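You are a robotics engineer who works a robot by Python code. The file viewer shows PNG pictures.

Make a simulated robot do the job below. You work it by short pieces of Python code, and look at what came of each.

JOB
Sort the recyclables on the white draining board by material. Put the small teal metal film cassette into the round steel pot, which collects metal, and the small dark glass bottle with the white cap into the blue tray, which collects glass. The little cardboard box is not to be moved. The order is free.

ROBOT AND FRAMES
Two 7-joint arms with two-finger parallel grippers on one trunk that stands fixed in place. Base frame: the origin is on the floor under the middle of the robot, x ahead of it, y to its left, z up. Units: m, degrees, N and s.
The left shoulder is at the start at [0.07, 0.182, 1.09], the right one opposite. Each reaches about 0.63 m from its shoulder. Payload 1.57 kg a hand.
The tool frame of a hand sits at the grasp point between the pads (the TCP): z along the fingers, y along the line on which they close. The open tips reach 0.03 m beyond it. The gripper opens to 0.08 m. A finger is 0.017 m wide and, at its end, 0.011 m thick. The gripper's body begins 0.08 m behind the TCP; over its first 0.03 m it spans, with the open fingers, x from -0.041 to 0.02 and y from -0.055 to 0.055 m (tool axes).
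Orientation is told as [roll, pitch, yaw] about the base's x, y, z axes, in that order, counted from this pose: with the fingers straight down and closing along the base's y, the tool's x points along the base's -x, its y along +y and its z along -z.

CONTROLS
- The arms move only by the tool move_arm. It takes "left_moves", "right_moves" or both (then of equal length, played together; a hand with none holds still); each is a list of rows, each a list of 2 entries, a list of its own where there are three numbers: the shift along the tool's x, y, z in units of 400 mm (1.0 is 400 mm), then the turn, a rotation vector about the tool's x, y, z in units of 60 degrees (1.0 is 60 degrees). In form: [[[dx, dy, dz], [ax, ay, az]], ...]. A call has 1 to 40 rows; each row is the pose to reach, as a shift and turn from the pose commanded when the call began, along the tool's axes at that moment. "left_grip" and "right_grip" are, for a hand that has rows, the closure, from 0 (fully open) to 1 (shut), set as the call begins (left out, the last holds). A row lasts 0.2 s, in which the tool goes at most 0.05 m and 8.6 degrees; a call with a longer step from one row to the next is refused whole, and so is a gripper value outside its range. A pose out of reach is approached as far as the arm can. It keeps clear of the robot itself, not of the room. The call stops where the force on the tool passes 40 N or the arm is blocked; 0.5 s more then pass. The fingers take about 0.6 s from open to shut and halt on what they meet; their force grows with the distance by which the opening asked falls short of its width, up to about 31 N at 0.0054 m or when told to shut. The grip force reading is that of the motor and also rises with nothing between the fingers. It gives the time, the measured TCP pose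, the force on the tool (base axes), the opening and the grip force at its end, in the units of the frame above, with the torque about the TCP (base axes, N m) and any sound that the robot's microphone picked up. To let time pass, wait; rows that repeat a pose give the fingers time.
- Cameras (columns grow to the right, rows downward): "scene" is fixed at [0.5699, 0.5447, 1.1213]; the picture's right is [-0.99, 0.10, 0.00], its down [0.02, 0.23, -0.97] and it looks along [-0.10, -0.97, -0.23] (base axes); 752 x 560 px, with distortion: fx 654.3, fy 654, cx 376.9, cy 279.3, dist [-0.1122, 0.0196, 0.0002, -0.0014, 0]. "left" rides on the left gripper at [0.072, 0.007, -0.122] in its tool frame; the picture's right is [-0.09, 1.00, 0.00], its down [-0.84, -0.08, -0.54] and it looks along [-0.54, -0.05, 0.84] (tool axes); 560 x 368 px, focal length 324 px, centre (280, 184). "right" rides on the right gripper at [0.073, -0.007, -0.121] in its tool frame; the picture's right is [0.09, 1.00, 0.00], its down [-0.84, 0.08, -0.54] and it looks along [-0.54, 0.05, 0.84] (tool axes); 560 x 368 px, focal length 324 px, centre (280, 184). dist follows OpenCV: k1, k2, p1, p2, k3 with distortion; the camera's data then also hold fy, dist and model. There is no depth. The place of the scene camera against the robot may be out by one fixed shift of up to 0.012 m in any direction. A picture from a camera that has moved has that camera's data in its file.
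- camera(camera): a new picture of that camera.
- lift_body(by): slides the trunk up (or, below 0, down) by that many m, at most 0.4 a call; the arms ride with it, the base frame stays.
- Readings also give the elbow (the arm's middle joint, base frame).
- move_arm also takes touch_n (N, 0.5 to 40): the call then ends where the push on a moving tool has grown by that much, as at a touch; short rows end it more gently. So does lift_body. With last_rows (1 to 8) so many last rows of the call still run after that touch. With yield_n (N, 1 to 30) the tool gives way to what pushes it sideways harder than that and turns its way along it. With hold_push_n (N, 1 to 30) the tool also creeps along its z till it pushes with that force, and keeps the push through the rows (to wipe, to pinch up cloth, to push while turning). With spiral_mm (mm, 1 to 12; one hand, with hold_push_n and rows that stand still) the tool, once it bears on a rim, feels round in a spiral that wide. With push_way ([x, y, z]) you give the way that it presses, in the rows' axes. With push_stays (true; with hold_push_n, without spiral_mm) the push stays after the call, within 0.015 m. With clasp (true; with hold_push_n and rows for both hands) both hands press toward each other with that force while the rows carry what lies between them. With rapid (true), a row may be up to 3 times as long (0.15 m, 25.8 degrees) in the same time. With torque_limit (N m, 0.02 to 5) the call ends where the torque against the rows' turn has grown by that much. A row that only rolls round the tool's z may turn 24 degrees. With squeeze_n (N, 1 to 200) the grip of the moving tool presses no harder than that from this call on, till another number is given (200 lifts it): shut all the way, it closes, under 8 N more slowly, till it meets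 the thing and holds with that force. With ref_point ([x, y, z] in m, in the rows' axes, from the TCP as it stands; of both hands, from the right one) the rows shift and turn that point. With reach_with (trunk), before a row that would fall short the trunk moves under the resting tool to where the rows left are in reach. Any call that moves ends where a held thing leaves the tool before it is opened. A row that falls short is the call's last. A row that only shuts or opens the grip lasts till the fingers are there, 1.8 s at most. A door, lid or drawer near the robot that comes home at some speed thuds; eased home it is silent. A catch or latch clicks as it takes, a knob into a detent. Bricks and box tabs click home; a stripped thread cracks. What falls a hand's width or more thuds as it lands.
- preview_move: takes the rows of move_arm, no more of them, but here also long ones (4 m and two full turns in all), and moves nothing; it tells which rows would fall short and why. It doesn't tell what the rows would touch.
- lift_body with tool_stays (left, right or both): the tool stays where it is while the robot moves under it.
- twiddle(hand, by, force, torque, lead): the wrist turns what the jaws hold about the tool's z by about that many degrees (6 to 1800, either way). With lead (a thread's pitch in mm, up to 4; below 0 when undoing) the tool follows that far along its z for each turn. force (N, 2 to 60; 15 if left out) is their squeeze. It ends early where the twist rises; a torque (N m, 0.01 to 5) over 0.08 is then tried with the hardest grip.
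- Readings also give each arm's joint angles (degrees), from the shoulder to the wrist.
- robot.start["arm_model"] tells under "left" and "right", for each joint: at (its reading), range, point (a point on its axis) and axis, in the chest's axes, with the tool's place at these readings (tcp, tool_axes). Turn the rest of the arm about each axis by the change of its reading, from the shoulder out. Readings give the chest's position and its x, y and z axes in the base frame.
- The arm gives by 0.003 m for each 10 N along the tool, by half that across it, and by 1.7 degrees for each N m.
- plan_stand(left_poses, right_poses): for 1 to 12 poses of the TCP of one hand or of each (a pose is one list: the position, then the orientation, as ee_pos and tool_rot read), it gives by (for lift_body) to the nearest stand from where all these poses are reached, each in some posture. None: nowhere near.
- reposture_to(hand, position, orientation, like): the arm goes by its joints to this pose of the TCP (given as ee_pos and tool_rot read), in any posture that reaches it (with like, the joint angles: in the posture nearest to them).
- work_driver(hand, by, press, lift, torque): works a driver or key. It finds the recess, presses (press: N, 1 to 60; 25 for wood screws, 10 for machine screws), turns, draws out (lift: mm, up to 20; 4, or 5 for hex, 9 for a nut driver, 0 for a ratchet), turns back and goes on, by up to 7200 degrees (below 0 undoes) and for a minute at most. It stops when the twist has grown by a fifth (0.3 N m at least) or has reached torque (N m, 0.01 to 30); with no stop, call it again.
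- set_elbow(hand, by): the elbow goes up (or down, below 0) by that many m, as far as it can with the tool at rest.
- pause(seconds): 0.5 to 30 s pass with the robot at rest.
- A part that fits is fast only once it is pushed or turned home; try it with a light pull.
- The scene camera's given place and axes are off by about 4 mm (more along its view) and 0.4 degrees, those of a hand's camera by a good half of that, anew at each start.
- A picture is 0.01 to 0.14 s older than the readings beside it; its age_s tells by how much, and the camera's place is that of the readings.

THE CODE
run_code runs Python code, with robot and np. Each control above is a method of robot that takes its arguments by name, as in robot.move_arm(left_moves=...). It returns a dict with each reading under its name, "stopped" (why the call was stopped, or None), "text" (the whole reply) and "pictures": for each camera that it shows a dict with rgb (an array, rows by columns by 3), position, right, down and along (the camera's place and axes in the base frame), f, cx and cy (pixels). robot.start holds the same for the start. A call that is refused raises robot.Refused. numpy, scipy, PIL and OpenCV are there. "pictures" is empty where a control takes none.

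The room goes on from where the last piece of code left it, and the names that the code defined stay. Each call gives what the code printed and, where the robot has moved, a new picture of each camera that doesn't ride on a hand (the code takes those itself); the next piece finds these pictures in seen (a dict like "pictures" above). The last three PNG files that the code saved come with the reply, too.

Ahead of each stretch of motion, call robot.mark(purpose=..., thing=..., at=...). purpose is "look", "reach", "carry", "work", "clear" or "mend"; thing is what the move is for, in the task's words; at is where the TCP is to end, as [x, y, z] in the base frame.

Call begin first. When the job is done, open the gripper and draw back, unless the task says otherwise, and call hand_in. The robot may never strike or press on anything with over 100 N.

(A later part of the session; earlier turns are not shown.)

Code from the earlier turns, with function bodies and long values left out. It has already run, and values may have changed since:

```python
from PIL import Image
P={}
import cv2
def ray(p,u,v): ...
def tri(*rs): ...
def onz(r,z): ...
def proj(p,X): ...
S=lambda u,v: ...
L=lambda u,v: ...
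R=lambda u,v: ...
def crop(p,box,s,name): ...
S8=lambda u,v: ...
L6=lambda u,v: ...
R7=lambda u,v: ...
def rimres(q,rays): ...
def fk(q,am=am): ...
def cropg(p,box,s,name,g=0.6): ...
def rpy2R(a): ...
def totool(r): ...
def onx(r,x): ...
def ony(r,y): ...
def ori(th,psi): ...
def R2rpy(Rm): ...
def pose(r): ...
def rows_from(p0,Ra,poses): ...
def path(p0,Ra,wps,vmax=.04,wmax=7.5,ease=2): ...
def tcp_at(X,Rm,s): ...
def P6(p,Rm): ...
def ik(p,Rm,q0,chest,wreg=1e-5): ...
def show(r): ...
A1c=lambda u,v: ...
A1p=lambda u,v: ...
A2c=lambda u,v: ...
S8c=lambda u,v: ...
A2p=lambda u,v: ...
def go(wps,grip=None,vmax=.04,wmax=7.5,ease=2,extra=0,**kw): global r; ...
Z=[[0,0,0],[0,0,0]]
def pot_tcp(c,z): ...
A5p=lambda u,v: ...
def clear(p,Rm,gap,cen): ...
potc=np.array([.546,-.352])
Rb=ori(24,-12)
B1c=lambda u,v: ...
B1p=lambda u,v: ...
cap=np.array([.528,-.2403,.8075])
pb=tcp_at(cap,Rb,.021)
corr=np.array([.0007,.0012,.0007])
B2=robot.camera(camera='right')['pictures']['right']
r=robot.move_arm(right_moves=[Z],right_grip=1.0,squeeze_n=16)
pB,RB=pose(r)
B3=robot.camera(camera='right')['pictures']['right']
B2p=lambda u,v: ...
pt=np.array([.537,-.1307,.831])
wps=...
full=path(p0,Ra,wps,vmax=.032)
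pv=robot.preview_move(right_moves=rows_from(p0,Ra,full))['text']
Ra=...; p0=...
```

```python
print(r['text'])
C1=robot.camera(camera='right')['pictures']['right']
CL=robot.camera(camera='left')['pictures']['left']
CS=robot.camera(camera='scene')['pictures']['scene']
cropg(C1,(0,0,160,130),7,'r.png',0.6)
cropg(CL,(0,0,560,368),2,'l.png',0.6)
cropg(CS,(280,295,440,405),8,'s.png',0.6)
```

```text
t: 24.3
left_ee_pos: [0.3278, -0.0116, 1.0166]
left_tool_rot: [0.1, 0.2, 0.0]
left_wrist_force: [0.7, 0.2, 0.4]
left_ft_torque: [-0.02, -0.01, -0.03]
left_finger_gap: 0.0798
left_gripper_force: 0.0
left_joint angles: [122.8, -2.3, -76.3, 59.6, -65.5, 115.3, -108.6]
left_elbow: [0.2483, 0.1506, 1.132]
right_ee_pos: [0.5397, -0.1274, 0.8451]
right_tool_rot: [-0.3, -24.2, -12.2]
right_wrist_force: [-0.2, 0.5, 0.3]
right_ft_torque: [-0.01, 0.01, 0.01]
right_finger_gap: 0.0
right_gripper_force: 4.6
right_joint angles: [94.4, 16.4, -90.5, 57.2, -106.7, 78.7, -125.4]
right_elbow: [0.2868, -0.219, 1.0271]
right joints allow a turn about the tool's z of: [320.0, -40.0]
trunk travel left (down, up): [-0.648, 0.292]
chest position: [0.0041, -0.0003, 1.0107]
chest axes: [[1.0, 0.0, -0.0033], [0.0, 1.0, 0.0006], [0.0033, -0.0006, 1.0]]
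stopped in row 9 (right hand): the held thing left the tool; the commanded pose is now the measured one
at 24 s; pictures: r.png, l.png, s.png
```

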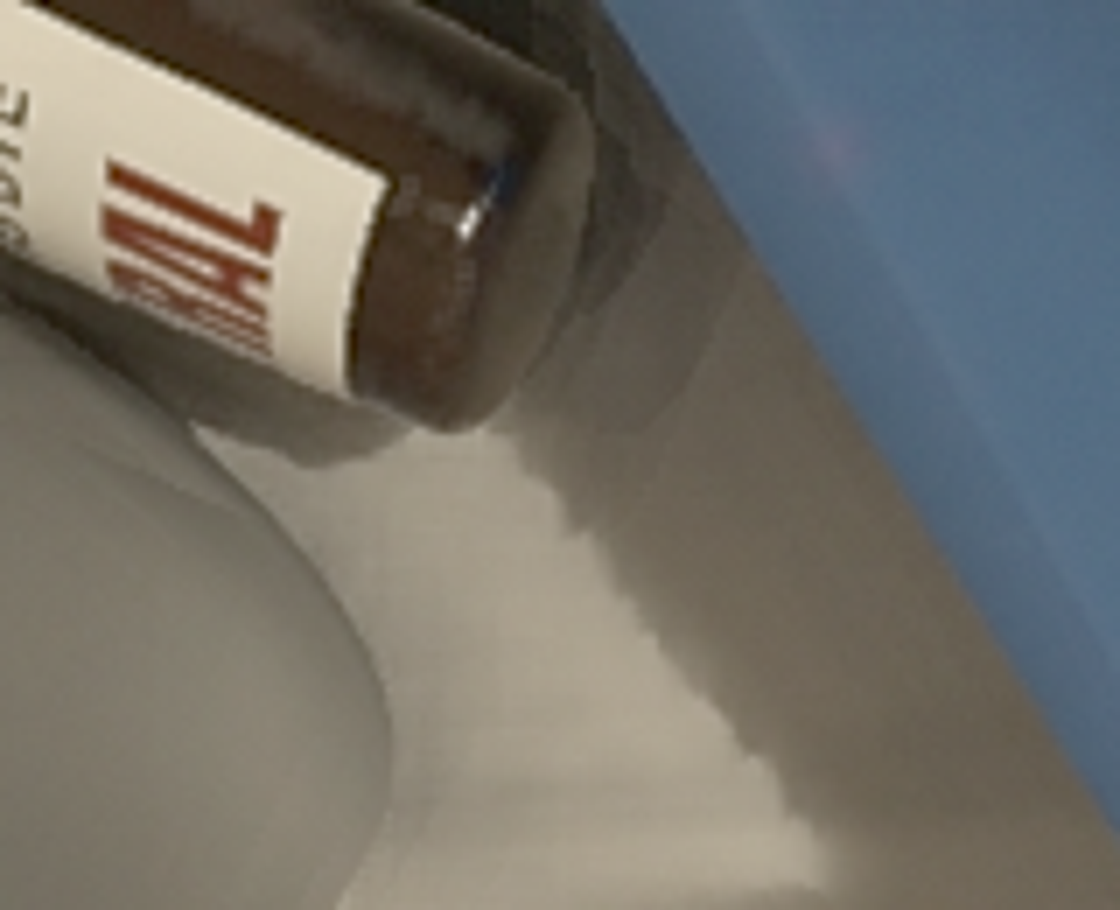

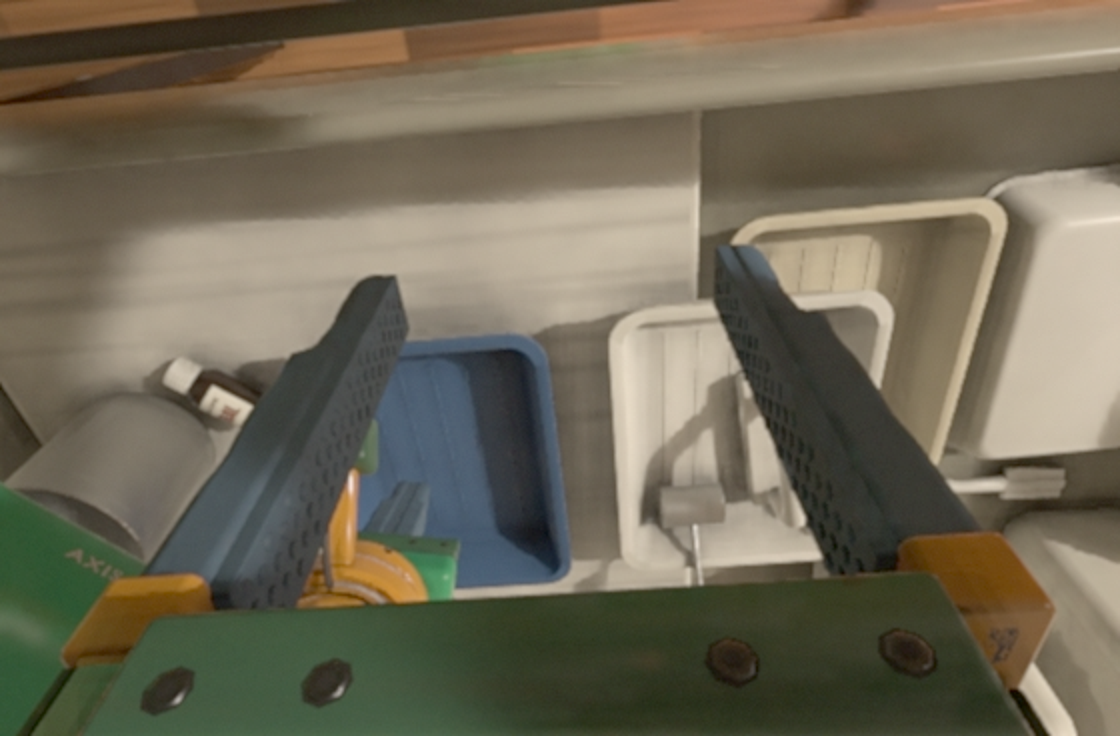

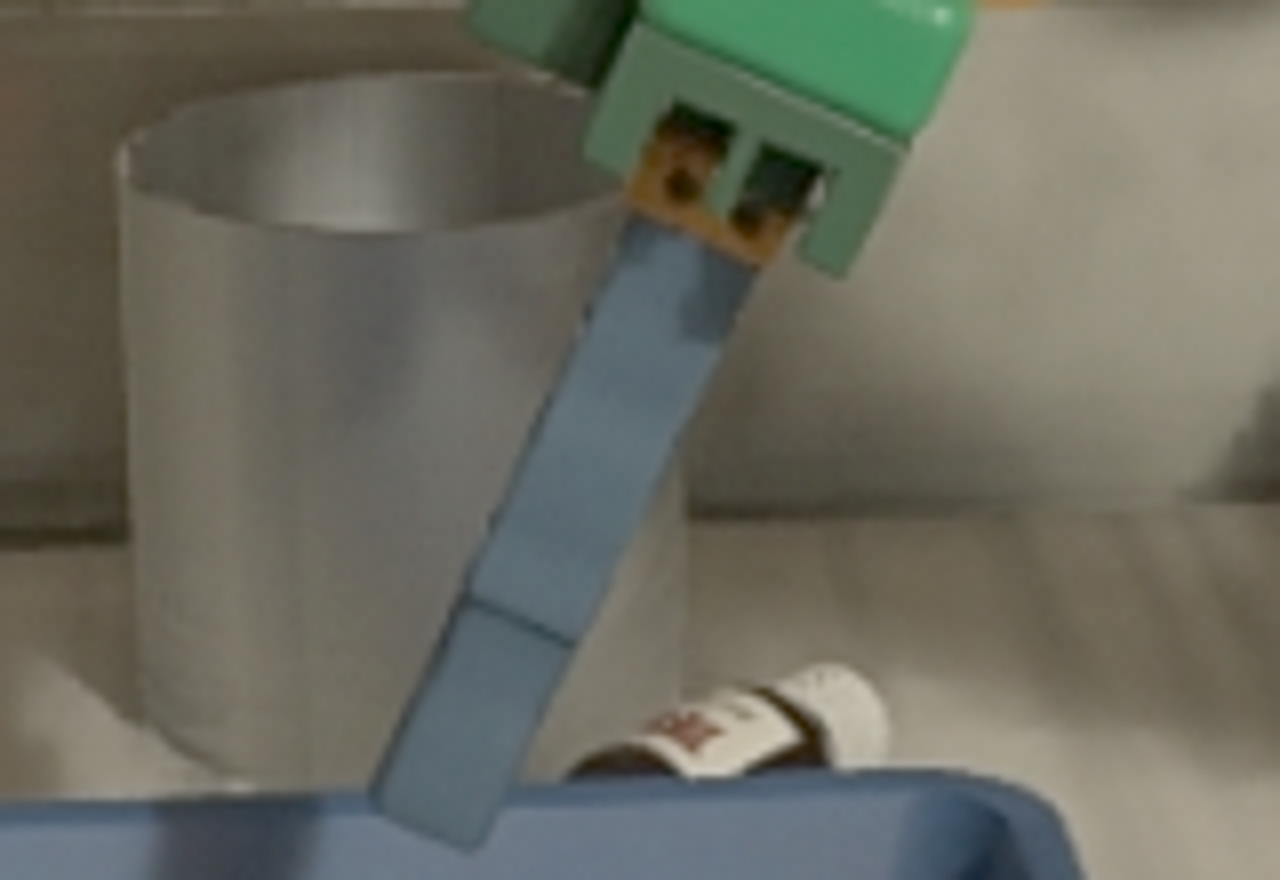

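```python
CSc=dict(CS); CSc['position']=CS['position']+np.array([0,0,-.0095])
Cs=lambda u,v:ray(CSc,280+u/8-.5,295+v/8-.5)
Cr=lambda u,v:ray(C1,u/7-.5,v/7-.5)
Cl=lambda u,v:ray(CL,u/2-.5,v/2-.5)
zb=.748+.0145
print('base centre R',onz(Cr(522,262),zb),'cap centre L',onz(Cl(181,374),zb),'cap centre S',onz(Cs(830,716),zb), tri(Cl(181,374),Cs(830,716)))
def outline(b,a,zb=zb):
    a=np.array([np.cos(a),np.sin(a),0]); n=np.cross([0,0,1],a); o=[]
    for s,rad in [(0,.0135),(.002,.0145),(.040,.0145),(.0495,.011),(.0664,.011)]:
        o.append([np.r_[b,zb]+a*s+rad*(np.cos(t)*n+np.sin(t)*np.array([0,0,1])) for t in np.linspace(0,2*np.pi,40)])
    return o
def overlay(p,box,s,name,ol):
    a=(255*(p['rgb']/255.)**.6).astype(np.uint8)
    im=np.array(Image.fromarray(a).crop(box).resize(((box[2]-box[0])*s,(box[3]-box[1])*s),Image.BICUBIC))
    for c in ol:
        pts=np.array([(proj(p,X)-box[:2]+.5)*s for X in c]).round().astype(np.int32)
        cv2.polylines(im,[pts],False,(0,255,0),1)
    Image.fromarray(im).save(name)
b=onz(Cr(522,262),zb)[:2]; c=tri(Cl(181,374),Cs(830,716))[0][:2]; ang=np.arctan2(*(c-b)[::-1]); print(b,c,np.degrees(ang),np.linalg.norm(c-b))
ol=outline(b,ang)+[[np.r_[potc+.05*np.array([np.cos(t),np.sin(t)]),.748] for t in np.linspace(0,2*np.pi,60)]]
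overlay(C1,(0,0,160,130),6,'r.png',ol); overlay(CL,(30,160,160,250),8,'l.png',ol); overlay(CSc,(320,355,410,410),11,'s.png',ol)
av=np.array([np.cos(ang),np.sin(ang)]); d=potc-b; print('pot along',d@av,'pot lateral',np.cross(av,d))
```

```text
base centre R [ 0.5158 -0.2459  0.7625] cap centre L [ 0.4766 -0.2901  0.7625] cap centre S [ 0.475  -0.3     0.7625] (array([ 0.4755, -0.2881,  0.7665]), [0.0012, 0.0012])
[ 0.5158 -0.2459] [ 0.4755 -0.2881] -133.68069405350468 0.05835177803632042
pot along 0.055874218570865525 pot lateral 0.09511741007352513
at 24 s; pictures: r.png, l.png, s.png
```

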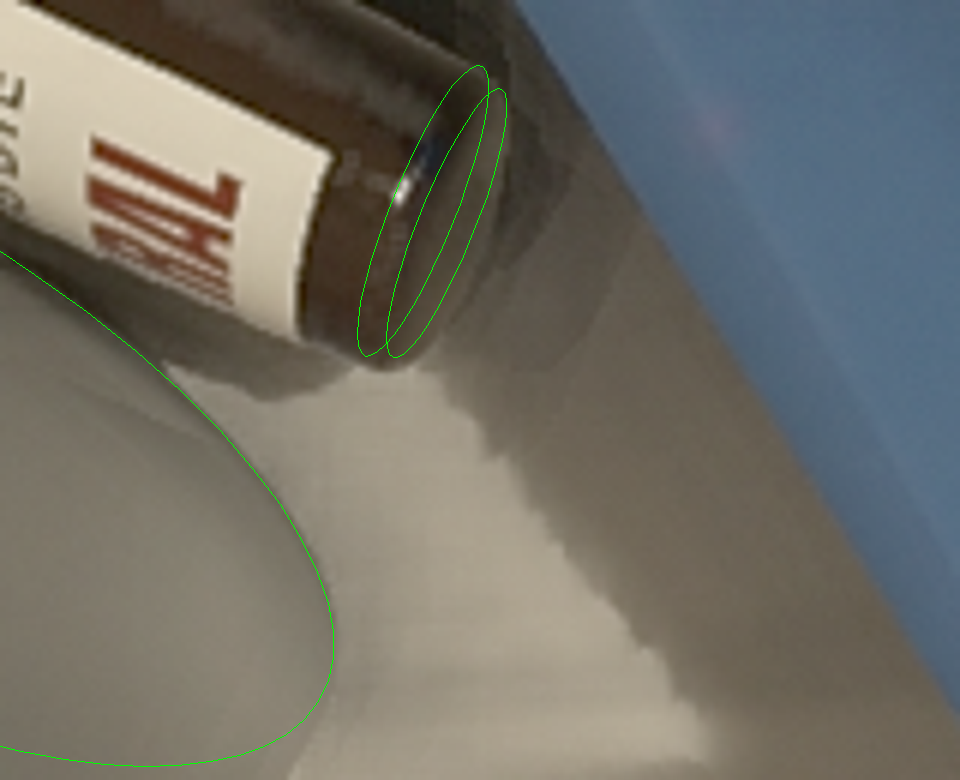

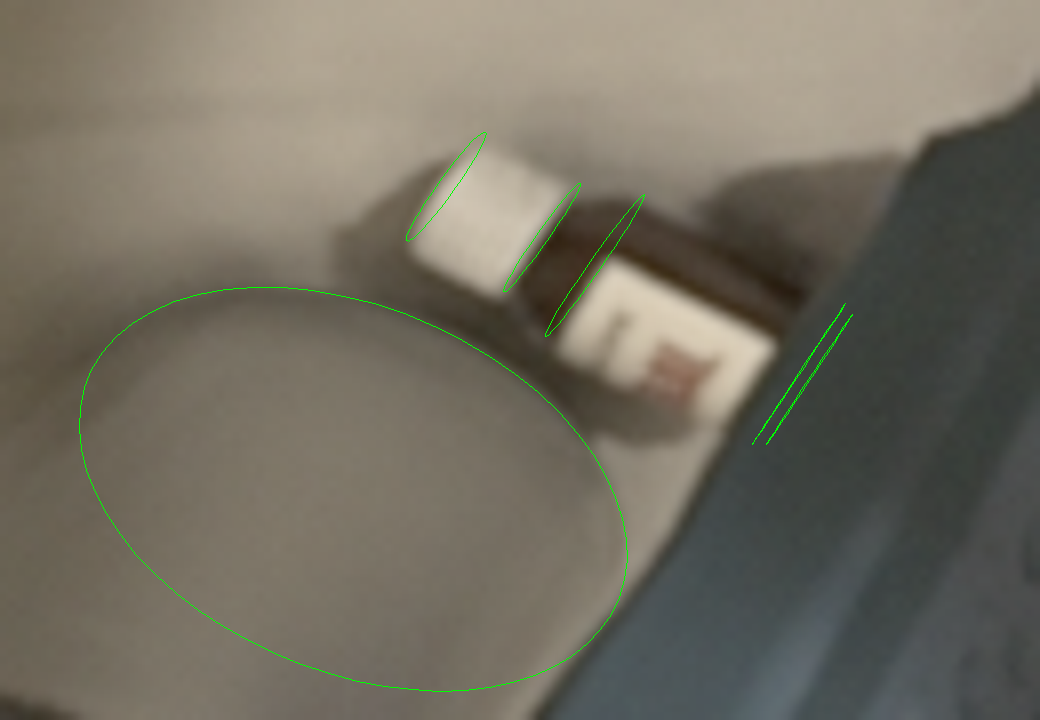

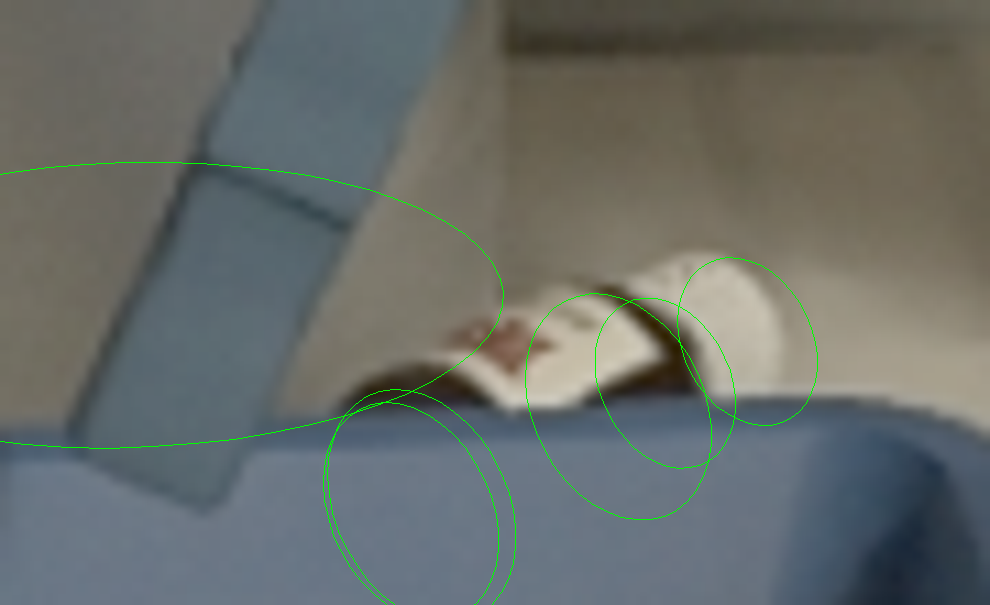

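```python
g0=cv2.cvtColor(P['scene']['rgb'],cv2.COLOR_RGB2GRAY).astype(np.float32); g1=cv2.cvtColor(CS['rgb'],cv2.COLOR_RGB2GRAY).astype(np.float32)
def shift(g0,g1,box):
    x0,y0,x1,y1=box; up=lambda a:cv2.resize(a,None,fx=4,fy=4,interpolation=cv2.INTER_CUBIC)
    m=cv2.matchTemplate(up(g1[y0-8:y1+8,x0-8:x1+8]),up(g0[y0:y1,x0:x1]),cv2.TM_CCOEFF_NORMED)
    _,v,_,l=cv2.minMaxLoc(m); return (l[0]/4-8,l[1]/4-8),round(v,3)
boxes={'tray R':(395,430,440,480),'tray L':(198,440,240,485),'box':(162,375,215,425),'pot':(288,300,325,390)}
for k,bx in boxes.items(): print(k,shift(g0,g1,bx))
for p in [(165,605),(1010,652)]: print('body corner',onx(R(*p),.02))
cen=np.array([.4955,-.2725,.7625])
for th in (14,18,22):
    Rn=ori(th,-40); pn=tcp_at(cen,Rn,.0195)
    p0,Ra=pose(r); pl_=tcp_at([.54,-.125,.766],Rn,.0195)
    print(th,pn.round(4),robot.preview_move(right_moves=rows_from(p0,Ra,[(p0+[0,0,.03],Ra),(pn-Rn[:,2]*.07,Rn),(pn,Rn),(pn+[0,0,.09],Rn),(pl_+[0,0,.08],Rn),(pl_,Rn)]))['text'])
    ymax=-1;zmin=1
    for zt in np.linspace(-.072,.03,52):
        t=.011 if zt>-.008 else .0145
        for x in(-.009,.009):
            X=pn+Rn@np.array([x,.04+t,zt]); zmin=min(zmin,X[2])
            if X[2]<.80: ymax=max(ymax,X[1])
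    print('  finger y max under rim height',round(ymax,4),'lowest',round(zmin,4))
```

```text
tray R ((0.0, 0.0), 0.998)
tray L ((0.0, 0.0), 0.996)
box ((0.0, 0.0), 0.999)
pot ((0.0, -0.25), 0.516)
body corner [ 0.02   -0.0368 -0.0835]
body corner [ 0.02    0.0419 -0.0832]
14 [ 0.4919 -0.2695  0.7814] right hand would fall short: row 5, 6 (row 5: the arm is stretched; short by 0.036 m and 0.0 degrees; no clear posture reaches the last pose from here; it does with the tool turned by [1.0, -15.0, 3.0] degrees about the base axes; with reach_with the robot looks for a place from which the rows are in reach)
  finger y max under rim height -0.219 lowest 0.7501
18 [ 0.4909 -0.2686  0.781 ] right hand would fall short: row 5, 6 (row 5: the arm is stretched; short by 0.015 m and 0.0 degrees; no clear posture reaches the last pose from here; it does with the tool turned by [11.0, -9.0, 5.0] degrees about the base axes; with reach_with the robot looks for a place from which the rows are in reach)
  finger y max under rim height -0.217 lowest 0.7497
22 [ 0.4899 -0.2678  0.7806] every row is in reach
  finger y max under rim height -0.2149 lowest 0.7494
at 24 s; pictures: scene
```

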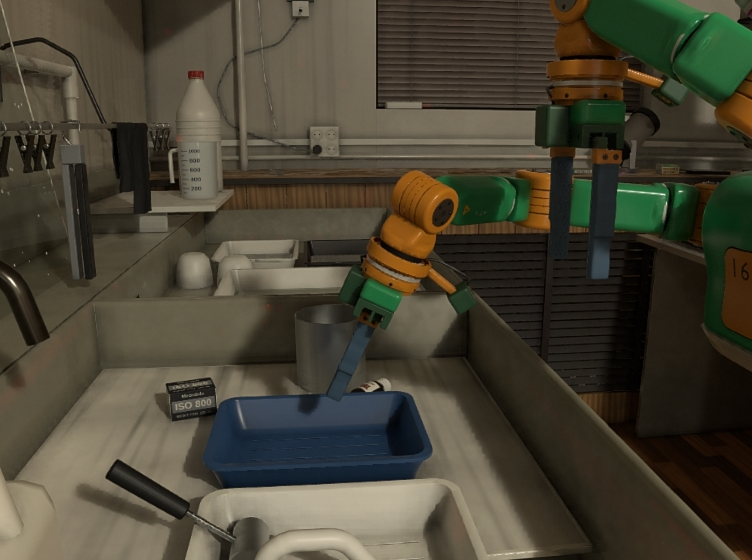

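```python
Rn=ori(18,-40); pn=tcp_at(cen,Rn,.0185)
robot.mark(purpose='mend',thing='small dark glass bottle with the white cap',at=[float(x) for x in pn])
go([(np.array([.505,-.195,.866]),ori(21,-27)),(pn-Rn[:,2]*.07,Rn)],grip=0.0,vmax=.035)
D1=robot.camera(camera='right')['pictures']['right']
cropg(D1,(0,0,560,368),2,'l.png',0.6)
cropg(D1,(200,50,370,170),7,'r.png',0.6)
```

```text
7 rows
{'stopped': None, 't': 26.6, 'right_ee_pos': [0.474, -0.2565, 0.848], 'right_tool_rot': [-0.2, -18.0, -39.8], 'right_wrist_force': [-0.9, 0.5, 0.2], 'right_ft_torque': [-0.01, 0.0, 0.01], 'right_finger_gap': 0.0801, 'right_gripper_force': 0.1, 'right_joint angles': [96.5, 42.2, -90.3, 78.1, -103.8, 90.6, -104.9], 'right_elbow': [0.2466, -0.3116, 1.033], "right joints allow a turn about the tool's z of": [280.0, -60.0], 'chest position': [0.0045, 0.0001, 1.0112]}
err [-0.0006 -0.0016  0.0013]
at 27 s; pictures: scene, l.png, r.png
```

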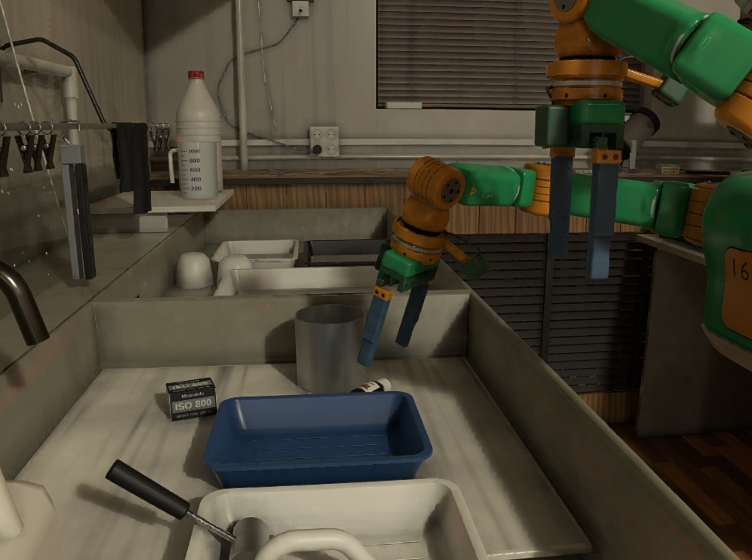

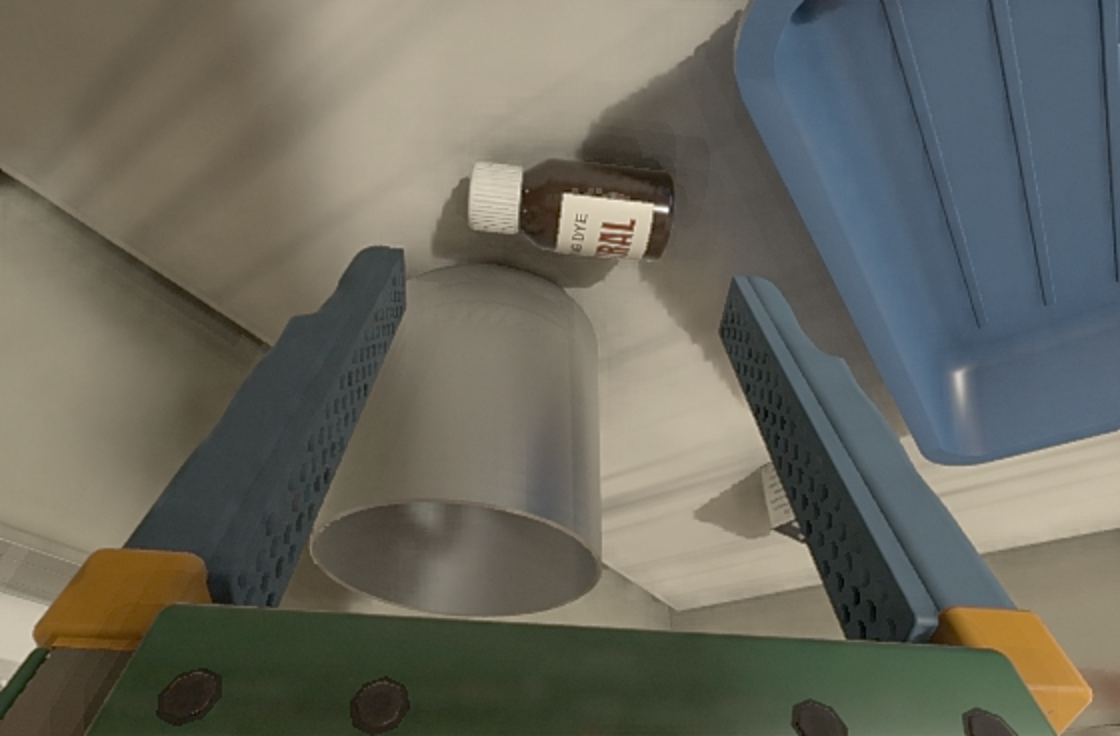

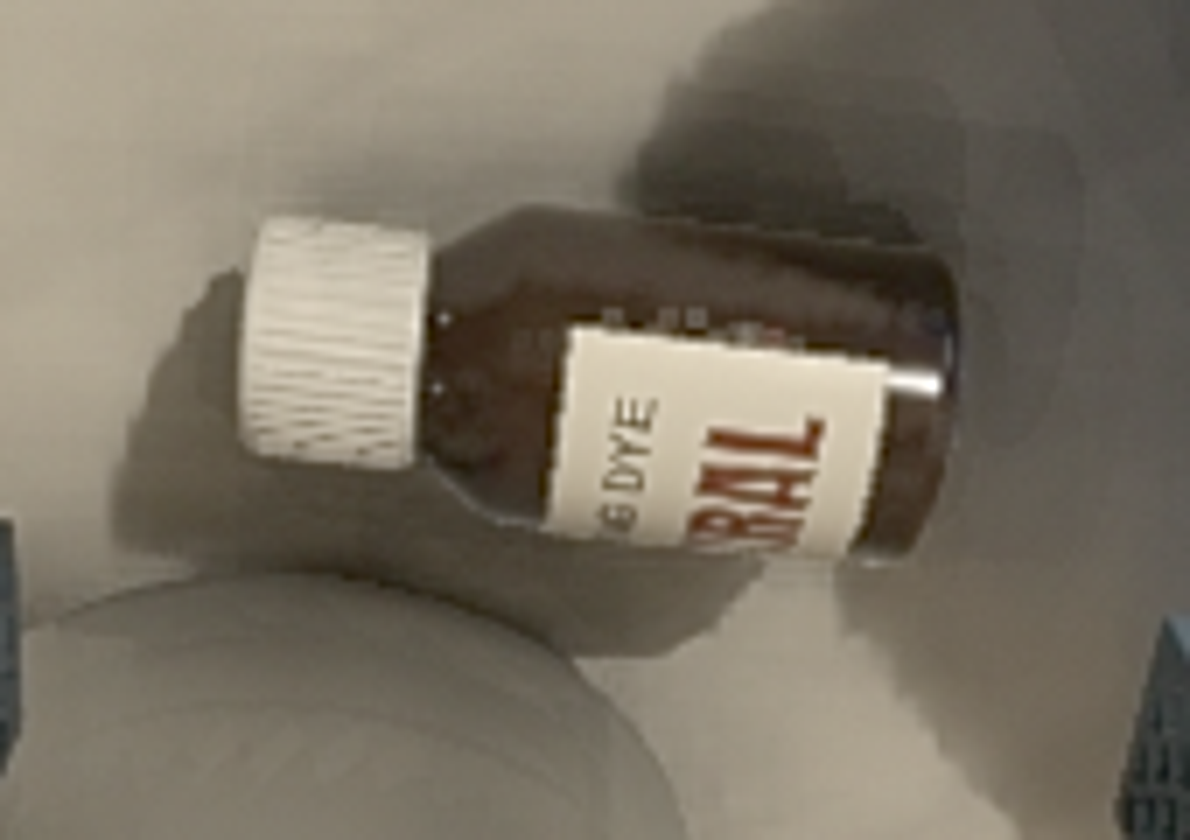

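```python
D1c=lambda u,v:ray(D1,200+u/7-.5,50+v/7-.5)
e1=(onz(D1c(257,220),zb)+onz(D1c(247,452),zb))/2
e2=(onz(D1c(950,260),zb)+onz(D1c(912,558),zb))/2
print(e1,e2,np.linalg.norm(e2-e1),np.degrees(np.arctan2(*(e2-e1)[1::-1])),(e1+e2)/2)
print('side',[np.degrees(np.arctan2(*(onz(D1c(*b_),zb)-onz(D1c(*a_),zb))[1::-1])) for a_,b_ in [((550,205),(930,250)),((500,527),(890,564))]])
print('dia',np.linalg.norm(onz(D1c(740,226),zb)-onz(D1c(712,549),zb)))
ol=outline(e2[:2],np.arctan2(*(e1-e2)[1::-1]))
overlay(D1,(200,50,370,170),7,'r.png',ol); overlay(C1,(0,0,160,130),6,'l.png',ol); overlay(CSc,(320,355,410,410),11,'s.png',ol)
```

```text
[ 0.47485 -0.2952   0.7625 ] [ 0.5182 -0.2458  0.7625] 0.06572353079377281 48.73206561596126 [ 0.496525 -0.2705    0.7625  ]
side [np.float64(48.73645935817834), np.float64(49.79679896683553)]
dia 0.038047996005046075
at 27 s; pictures: r.png, l.png, s.png
```

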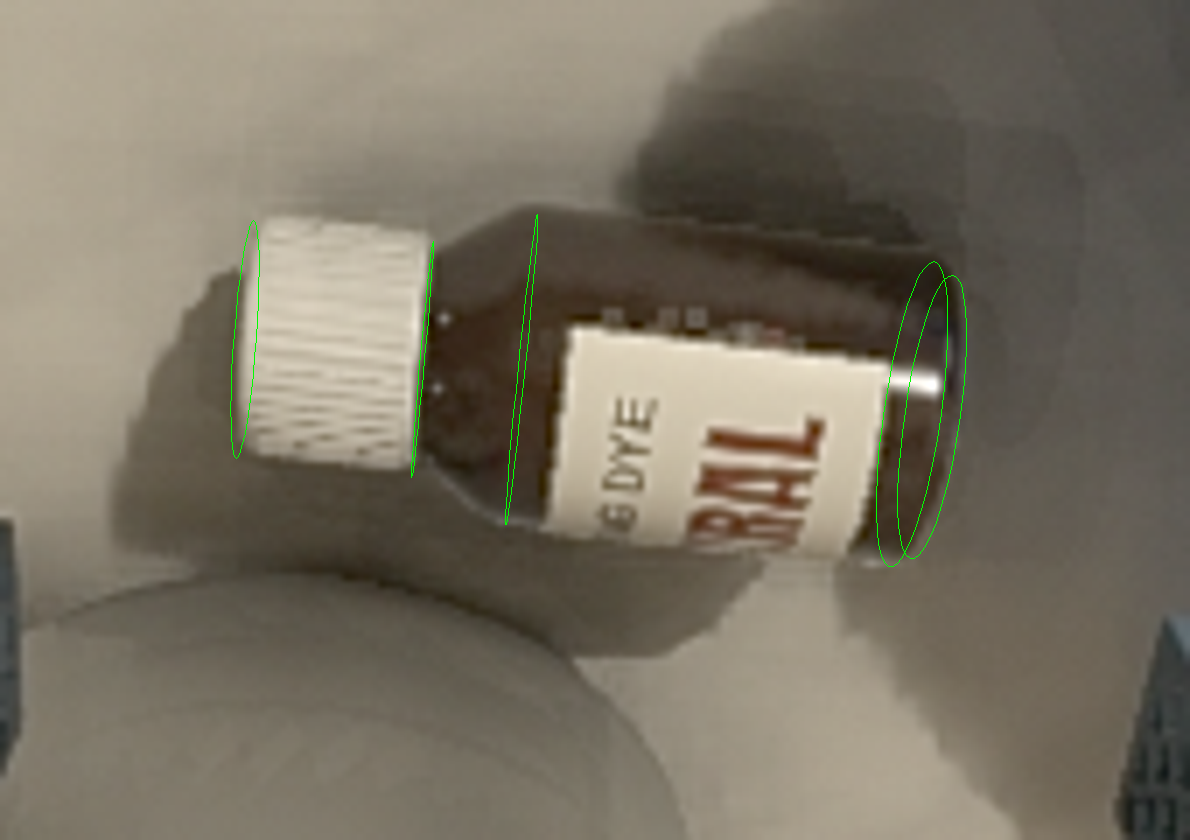

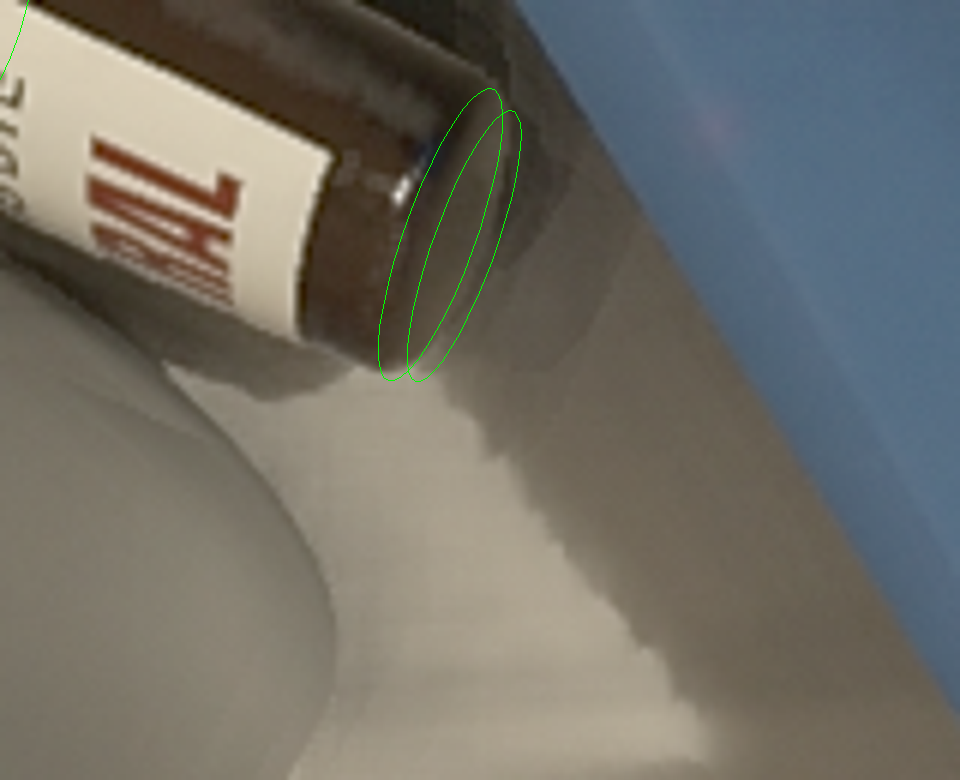

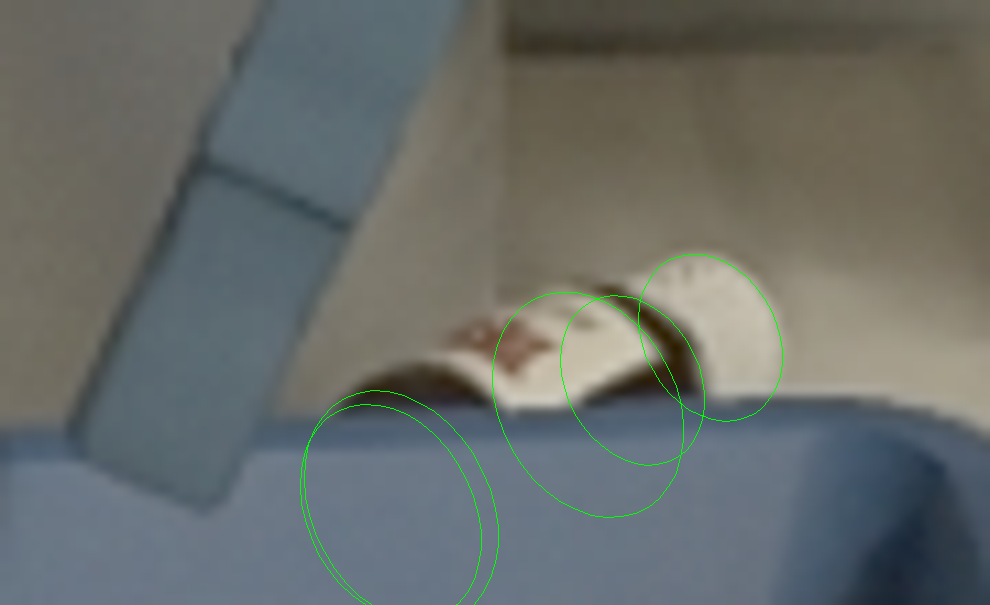

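```python
cen=np.array([.4951,-.272,.763]); Rn=ori(18,-41); pn=tcp_at(cen,Rn,.0185)
corr=np.array([-.0003,-.0008,.0008])
robot.mark(purpose='mend',thing='small dark glass bottle with the white cap',at=[float(x) for x in pn])
go([(pn+corr-Rn[:,2]*.04,Rn),(pn+corr,Rn)],vmax=.02,ease=0,touch_n=3)
print(pn)
D2=robot.camera(camera='right')['pictures']['right']
cropg(D2,(0,0,560,368),2,'r.png',0.6)
cropg(robot.camera(camera='scene')['pictures']['scene'],(320,320,420,420),9,'s.png')
```

```text
4 rows
{'stopped': None, 't': 29.9, 'right_ee_pos': [0.4904, -0.2702, 0.7805], 'right_tool_rot': [-0.1, -18.1, -41.0], 'right_wrist_force': [-0.4, 0.2, 0.2], 'right_ft_torque': [-0.01, -0.01, 0.05], 'right_finger_gap': 0.0801, 'right_gripper_force': 0.1, 'right_joint angles': [87.0, 39.6, -92.8, 68.7, -108.0, 78.8, -107.3], 'right_elbow': [0.254, -0.3022, 0.9994], "right joints allow a turn about the tool's z of": [290.0, -60.0], 'chest position': [0.0046, 0.0001, 1.0112]}
err [-0.0001 -0.0012 -0.0009]
[ 0.49078547 -0.26824943  0.78059455]
at 30 s; pictures: scene, r.png, s.png
```

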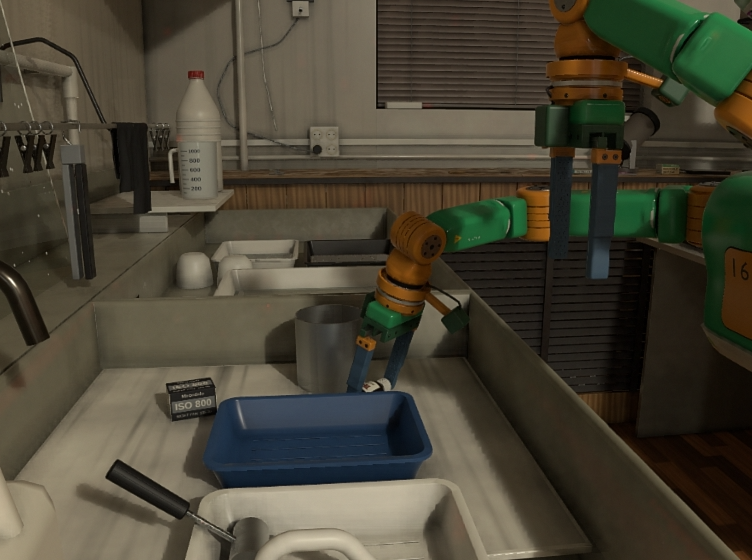

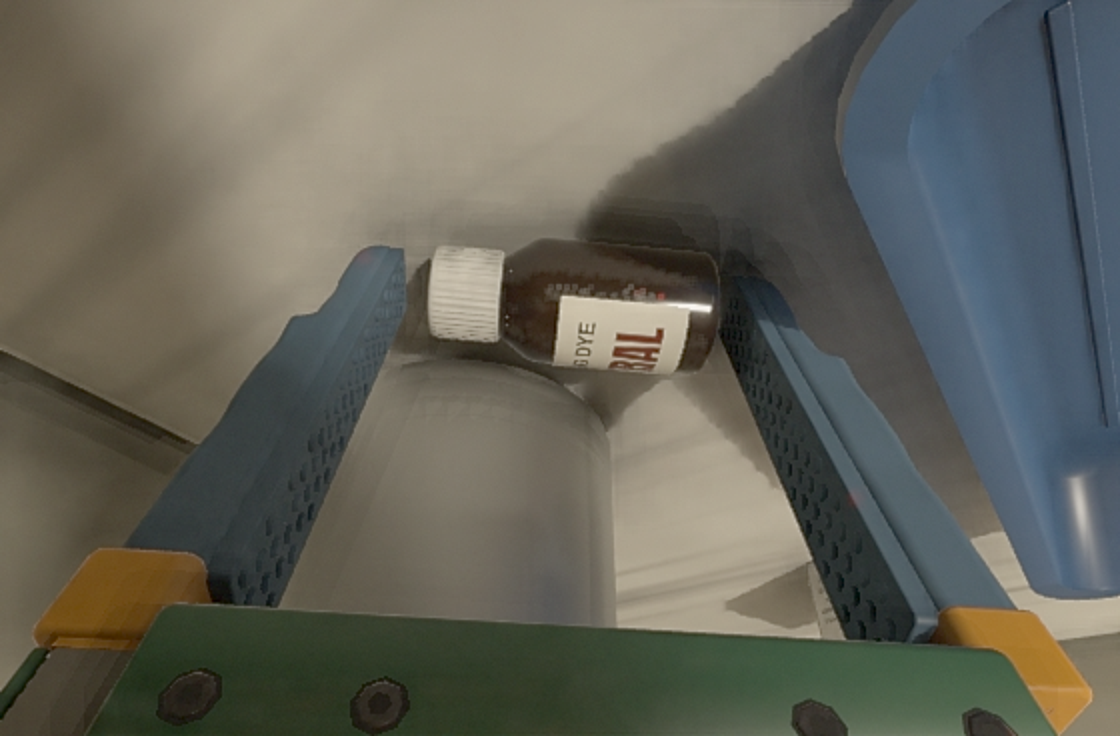

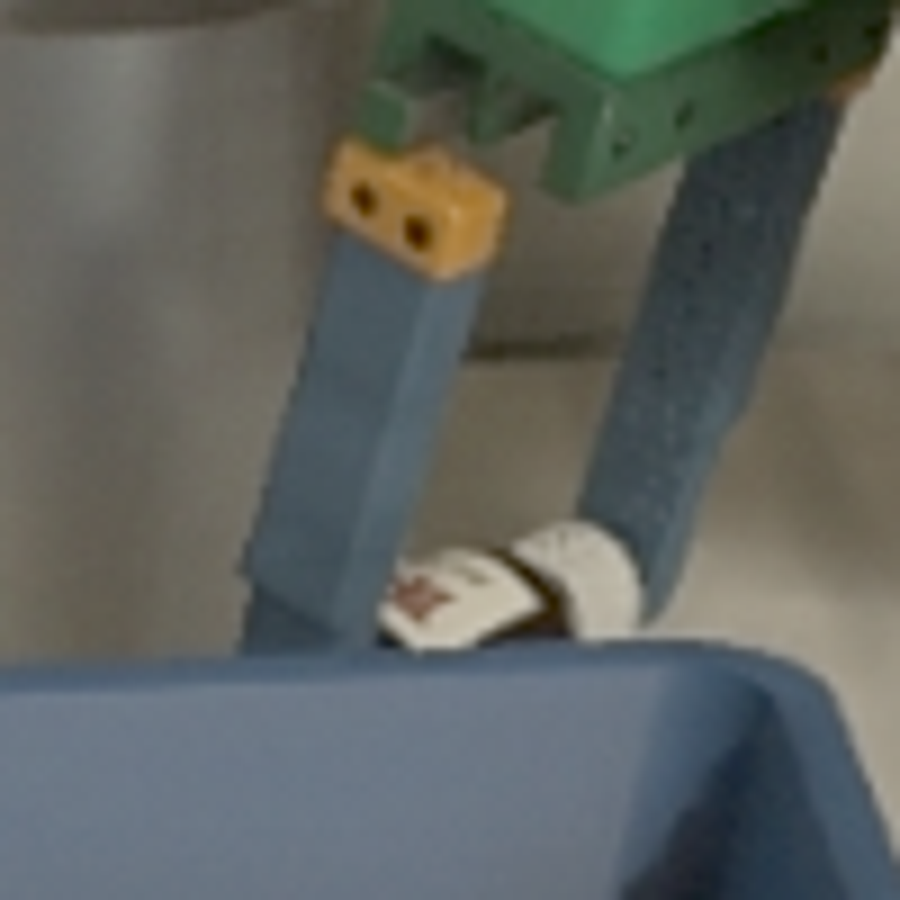

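```python
p0,Ra=pose(r)
D2p=lambda u,v:ray(D2,u/2-.5,v/2-.5)
X=tri(D1c(337,343),D2p(466,294)); print(X, (Ra.T@(X[0]-p0)).round(4), (Ra.T@(onz(D2p(466,294),.763)-p0)).round(4))
r=robot.move_arm(right_moves=[Z],right_grip=1.0,squeeze_n=25); show(r)
D3=robot.camera(camera='right')['pictures']['right']
cropg(D3,(0,0,560,368),2,'r.png',0.6)
```

```text
(array([ 0.4779, -0.2876,  0.7646]), [0.0005, 0.0005]) [ 0.0031 -0.0213  0.0158] [ 0.0022 -0.022   0.0177]
{'stopped': None, 't': 30.6, 'right_ee_pos': [0.4909, -0.2688, 0.7802], 'right_tool_rot': [0.0, -18.1, -41.0], 'right_wrist_force': [-0.1, -0.3, 2.3], 'right_mean force': [0.25, -0.04, 1.05], 'right_ft_torque': [-0.02, -0.06, 0.04], 'right_finger_gap': 0.0649, 'right_gripper_force': 22.8, 'right_joint angles': [87.0, 39.5, -92.7, 68.5, -107.9, 78.9, -107.4], 'right_elbow': [0.254, -0.3022, 0.9994], "right joints allow a turn about the tool's z of": [290.0, -60.0], 'chest position': [0.0043, 0.0001, 1.0113]}
at 31 s; pictures: scene, r.png
```

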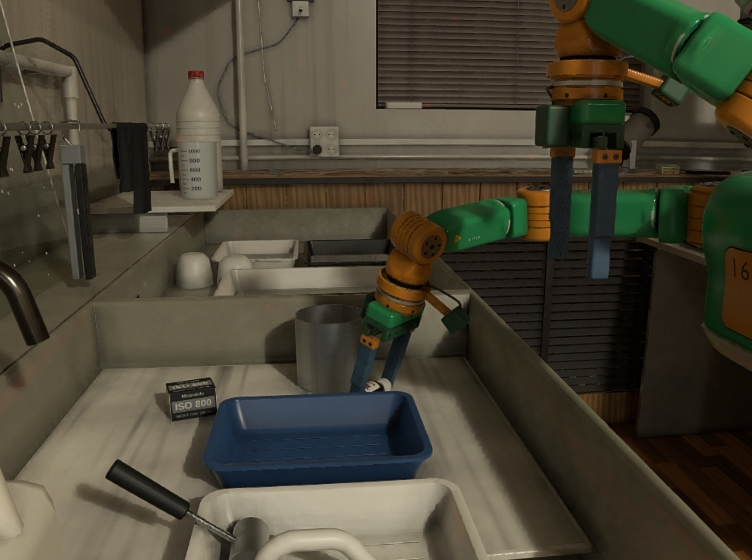

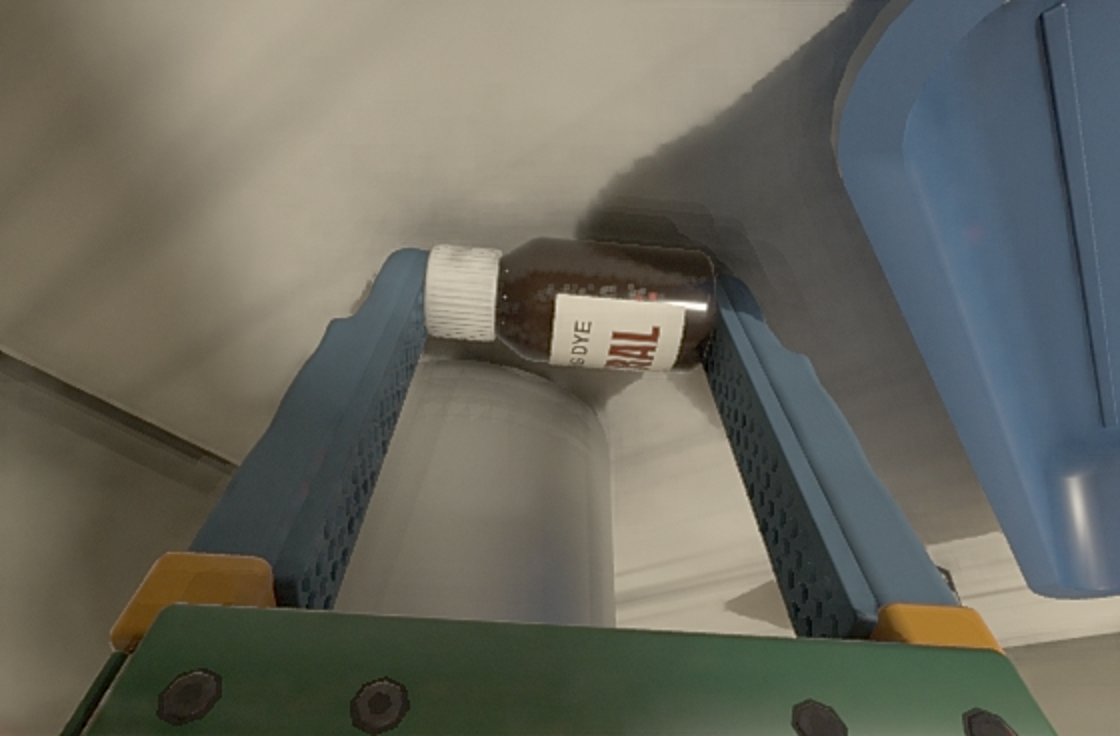

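```python
pN,RN=pose(r)
Rt=ori(18,-22); pt=tcp_at([.53,-.1195,.767],Rt,.018); print(pt)
robot.mark(purpose='carry',thing='small dark glass bottle with the white cap',at=[float(x) for x in pt])
go([(pN+[0,0,.04],RN)],vmax=.016)
D4=robot.camera(camera='right')['pictures']['right']
cropg(D4,(0,0,560,368),2,'r.png',0.6)
print(shift(cv2.cvtColor(D3['rgb'],cv2.COLOR_RGB2GRAY).astype(np.float32),cv2.cvtColor(D4['rgb'],cv2.COLOR_RGB2GRAY).astype(np.float32),(220,130,345,178)))
```

```text
[ 0.52484272 -0.11741632  0.78411902]
5 rows
{'stopped': None, 't': 32.1, 'right_ee_pos': [0.4919, -0.2679, 0.8215], 'right_tool_rot': [0.1, -17.9, -41.0], 'right_wrist_force': [0.7, -0.4, -0.6], 'right_ft_torque': [0.01, 0.02, 0.01], 'right_finger_gap': 0.0649, 'right_gripper_force': 22.8, 'right_joint angles': [92.4, 39.3, -91.0, 68.3, -105.5, 85.0, -109.4], 'right_elbow': [0.2541, -0.3022, 1.0189], "right joints allow a turn about the tool's z of": [290.0, -60.0], 'chest position': [0.0046, -0.0001, 1.0112]}
err [0.001  0.0009 0.0013]
((0.0, 0.0), 0.922)
at 32 s; pictures: scene, r.png
```

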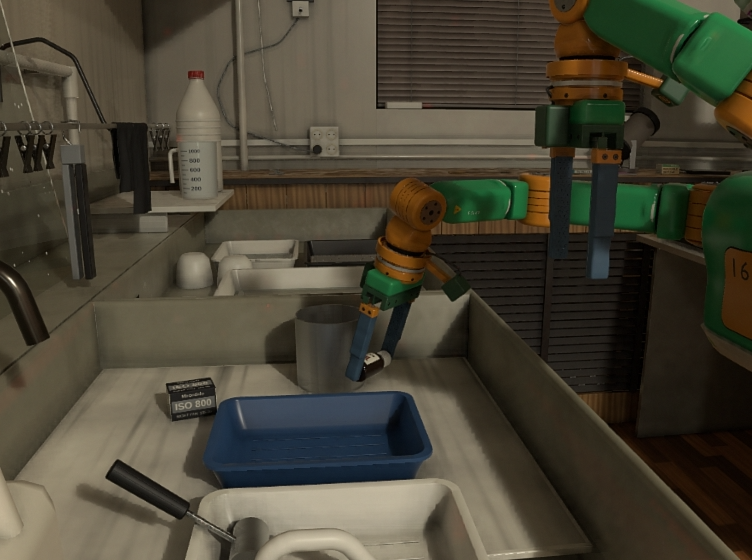

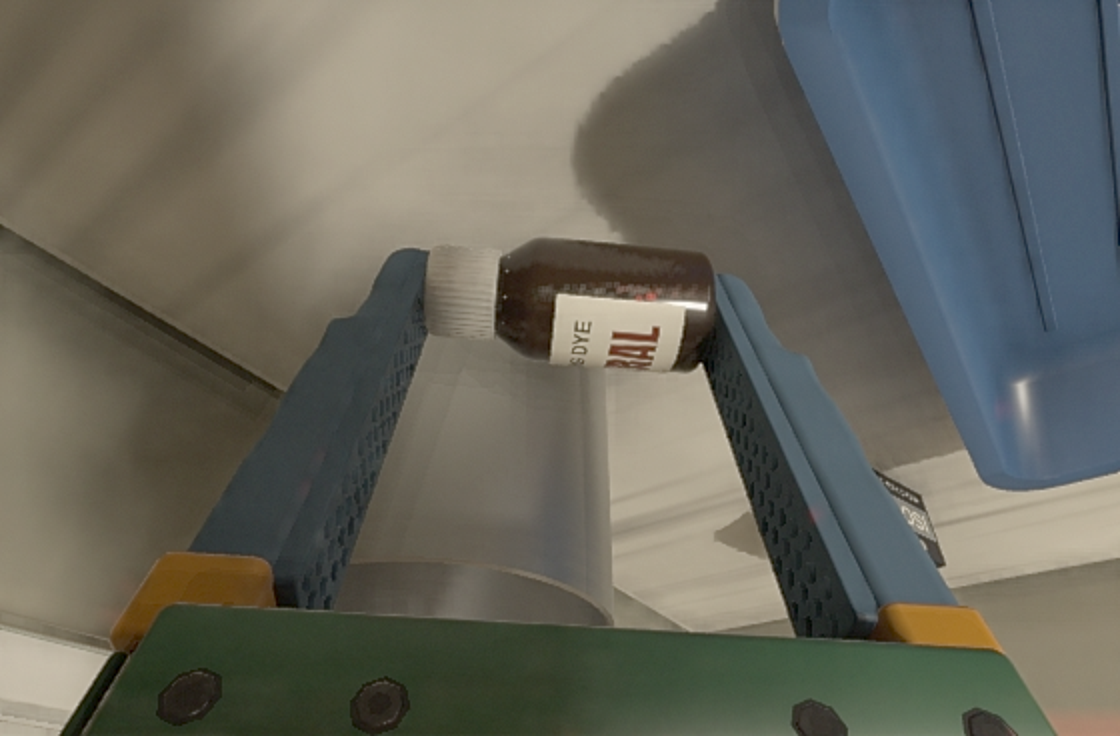

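```python
wps=[(np.array([.494,-.256,.853]),ori(18,-39)),(np.array([.507,-.19,.865]),ori(18,-31)),(np.array([.522,-.124,.847]),ori(18,-23)),(pt+[0,0,.011],Rt)]
p0,Ra=pose(r); full=path(p0,Ra,wps,vmax=.026)
for p,_ in full: print(p.round(3))
pv=robot.preview_move(right_moves=rows_from(p0,Ra,full+[(pt-[0,0,.005],Rt)]))['text']; print(pv)
if 'every row' in pv:
    robot.mark(purpose='carry',thing='small dark glass bottle with the white cap',at=[float(x) for x in pt])
    go(wps,vmax=.026)
    if r['stopped'] is None and r['right_finger_gap']>.06:
        p0,Ra=pose(r)
        go([(np.r_[p0[:2],.779],Ra)],vmax=.004,ease=0,touch_n=2)
    D5=robot.camera(camera='right')['pictures']['right']
    cropg(D5,(0,0,560,368),2,'r.png',0.6)
    cropg(robot.camera(camera='scene')['pictures']['scene'],(270,340,440,490),6,'s.png')
```

```text
[ 0.492 -0.266  0.83 ]
[ 0.493 -0.261  0.846]
[ 0.497 -0.241  0.859]
[ 0.502 -0.217  0.863]
[ 0.507 -0.192  0.865]
[ 0.512 -0.168  0.863]
[ 0.517 -0.143  0.858]
[ 0.522 -0.123  0.845]
[ 0.524 -0.119  0.82 ]
[ 0.525 -0.118  0.804]
[ 0.525 -0.117  0.795]
every row is in reach
11 rows
{'stopped': None, 't': 35.1, 'right_ee_pos': [0.5248, -0.1172, 0.7949], 'right_tool_rot': [-0.3, -18.1, -22.3], 'right_wrist_force': [-0.3, -0.6, -1.2], 'right_ft_torque': [0.02, 0.0, 0.01], 'right_finger_gap': 0.0649, 'right_gripper_force': 22.7, 'right_joint angles': [88.4, 10.4, -91.7, 48.6, -106.2, 78.8, -117.5], 'right_elbow': [0.2889, -0.1976, 1.0075], "right joints allow a turn about the tool's z of": [300.0, -50.0], 'chest position': [0.0029, -0.0009, 1.0117]}
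err [-0.      0.0002 -0.0002]
4 rows
{'stopped': "stopped in row 4 (right hand): the force on the tool changed by as much as was asked; the commanded pose now lies on the row's line, as far along as the tool got", 't': 36.5, 'right_ee_pos': [0.5253, -0.1175, 0.7841], 'right_tool_rot': [-0.3, -18.0, -22.3], 'right_wrist_force': [0.0, 0.8, -1.2], 'right_ft_torque': [0.0, -0.01, 0.01], 'right_finger_gap': 0.0649, 'right_gripper_force': 22.8, 'right_joint angles': [87.2, 9.9, -92.1, 47.6, -106.6, 77.5, -117.8], 'right_elbow': [0.2897, -0.1963, 0.9982], "right joints allow a turn about the tool's z of": [300.0, -50.0], 'chest position': [0.0029, -0.001, 1.0117]}
err [ 0.0005 -0.0003  0.0051]
at 36 s; pictures: scene, r.png, s.png
```

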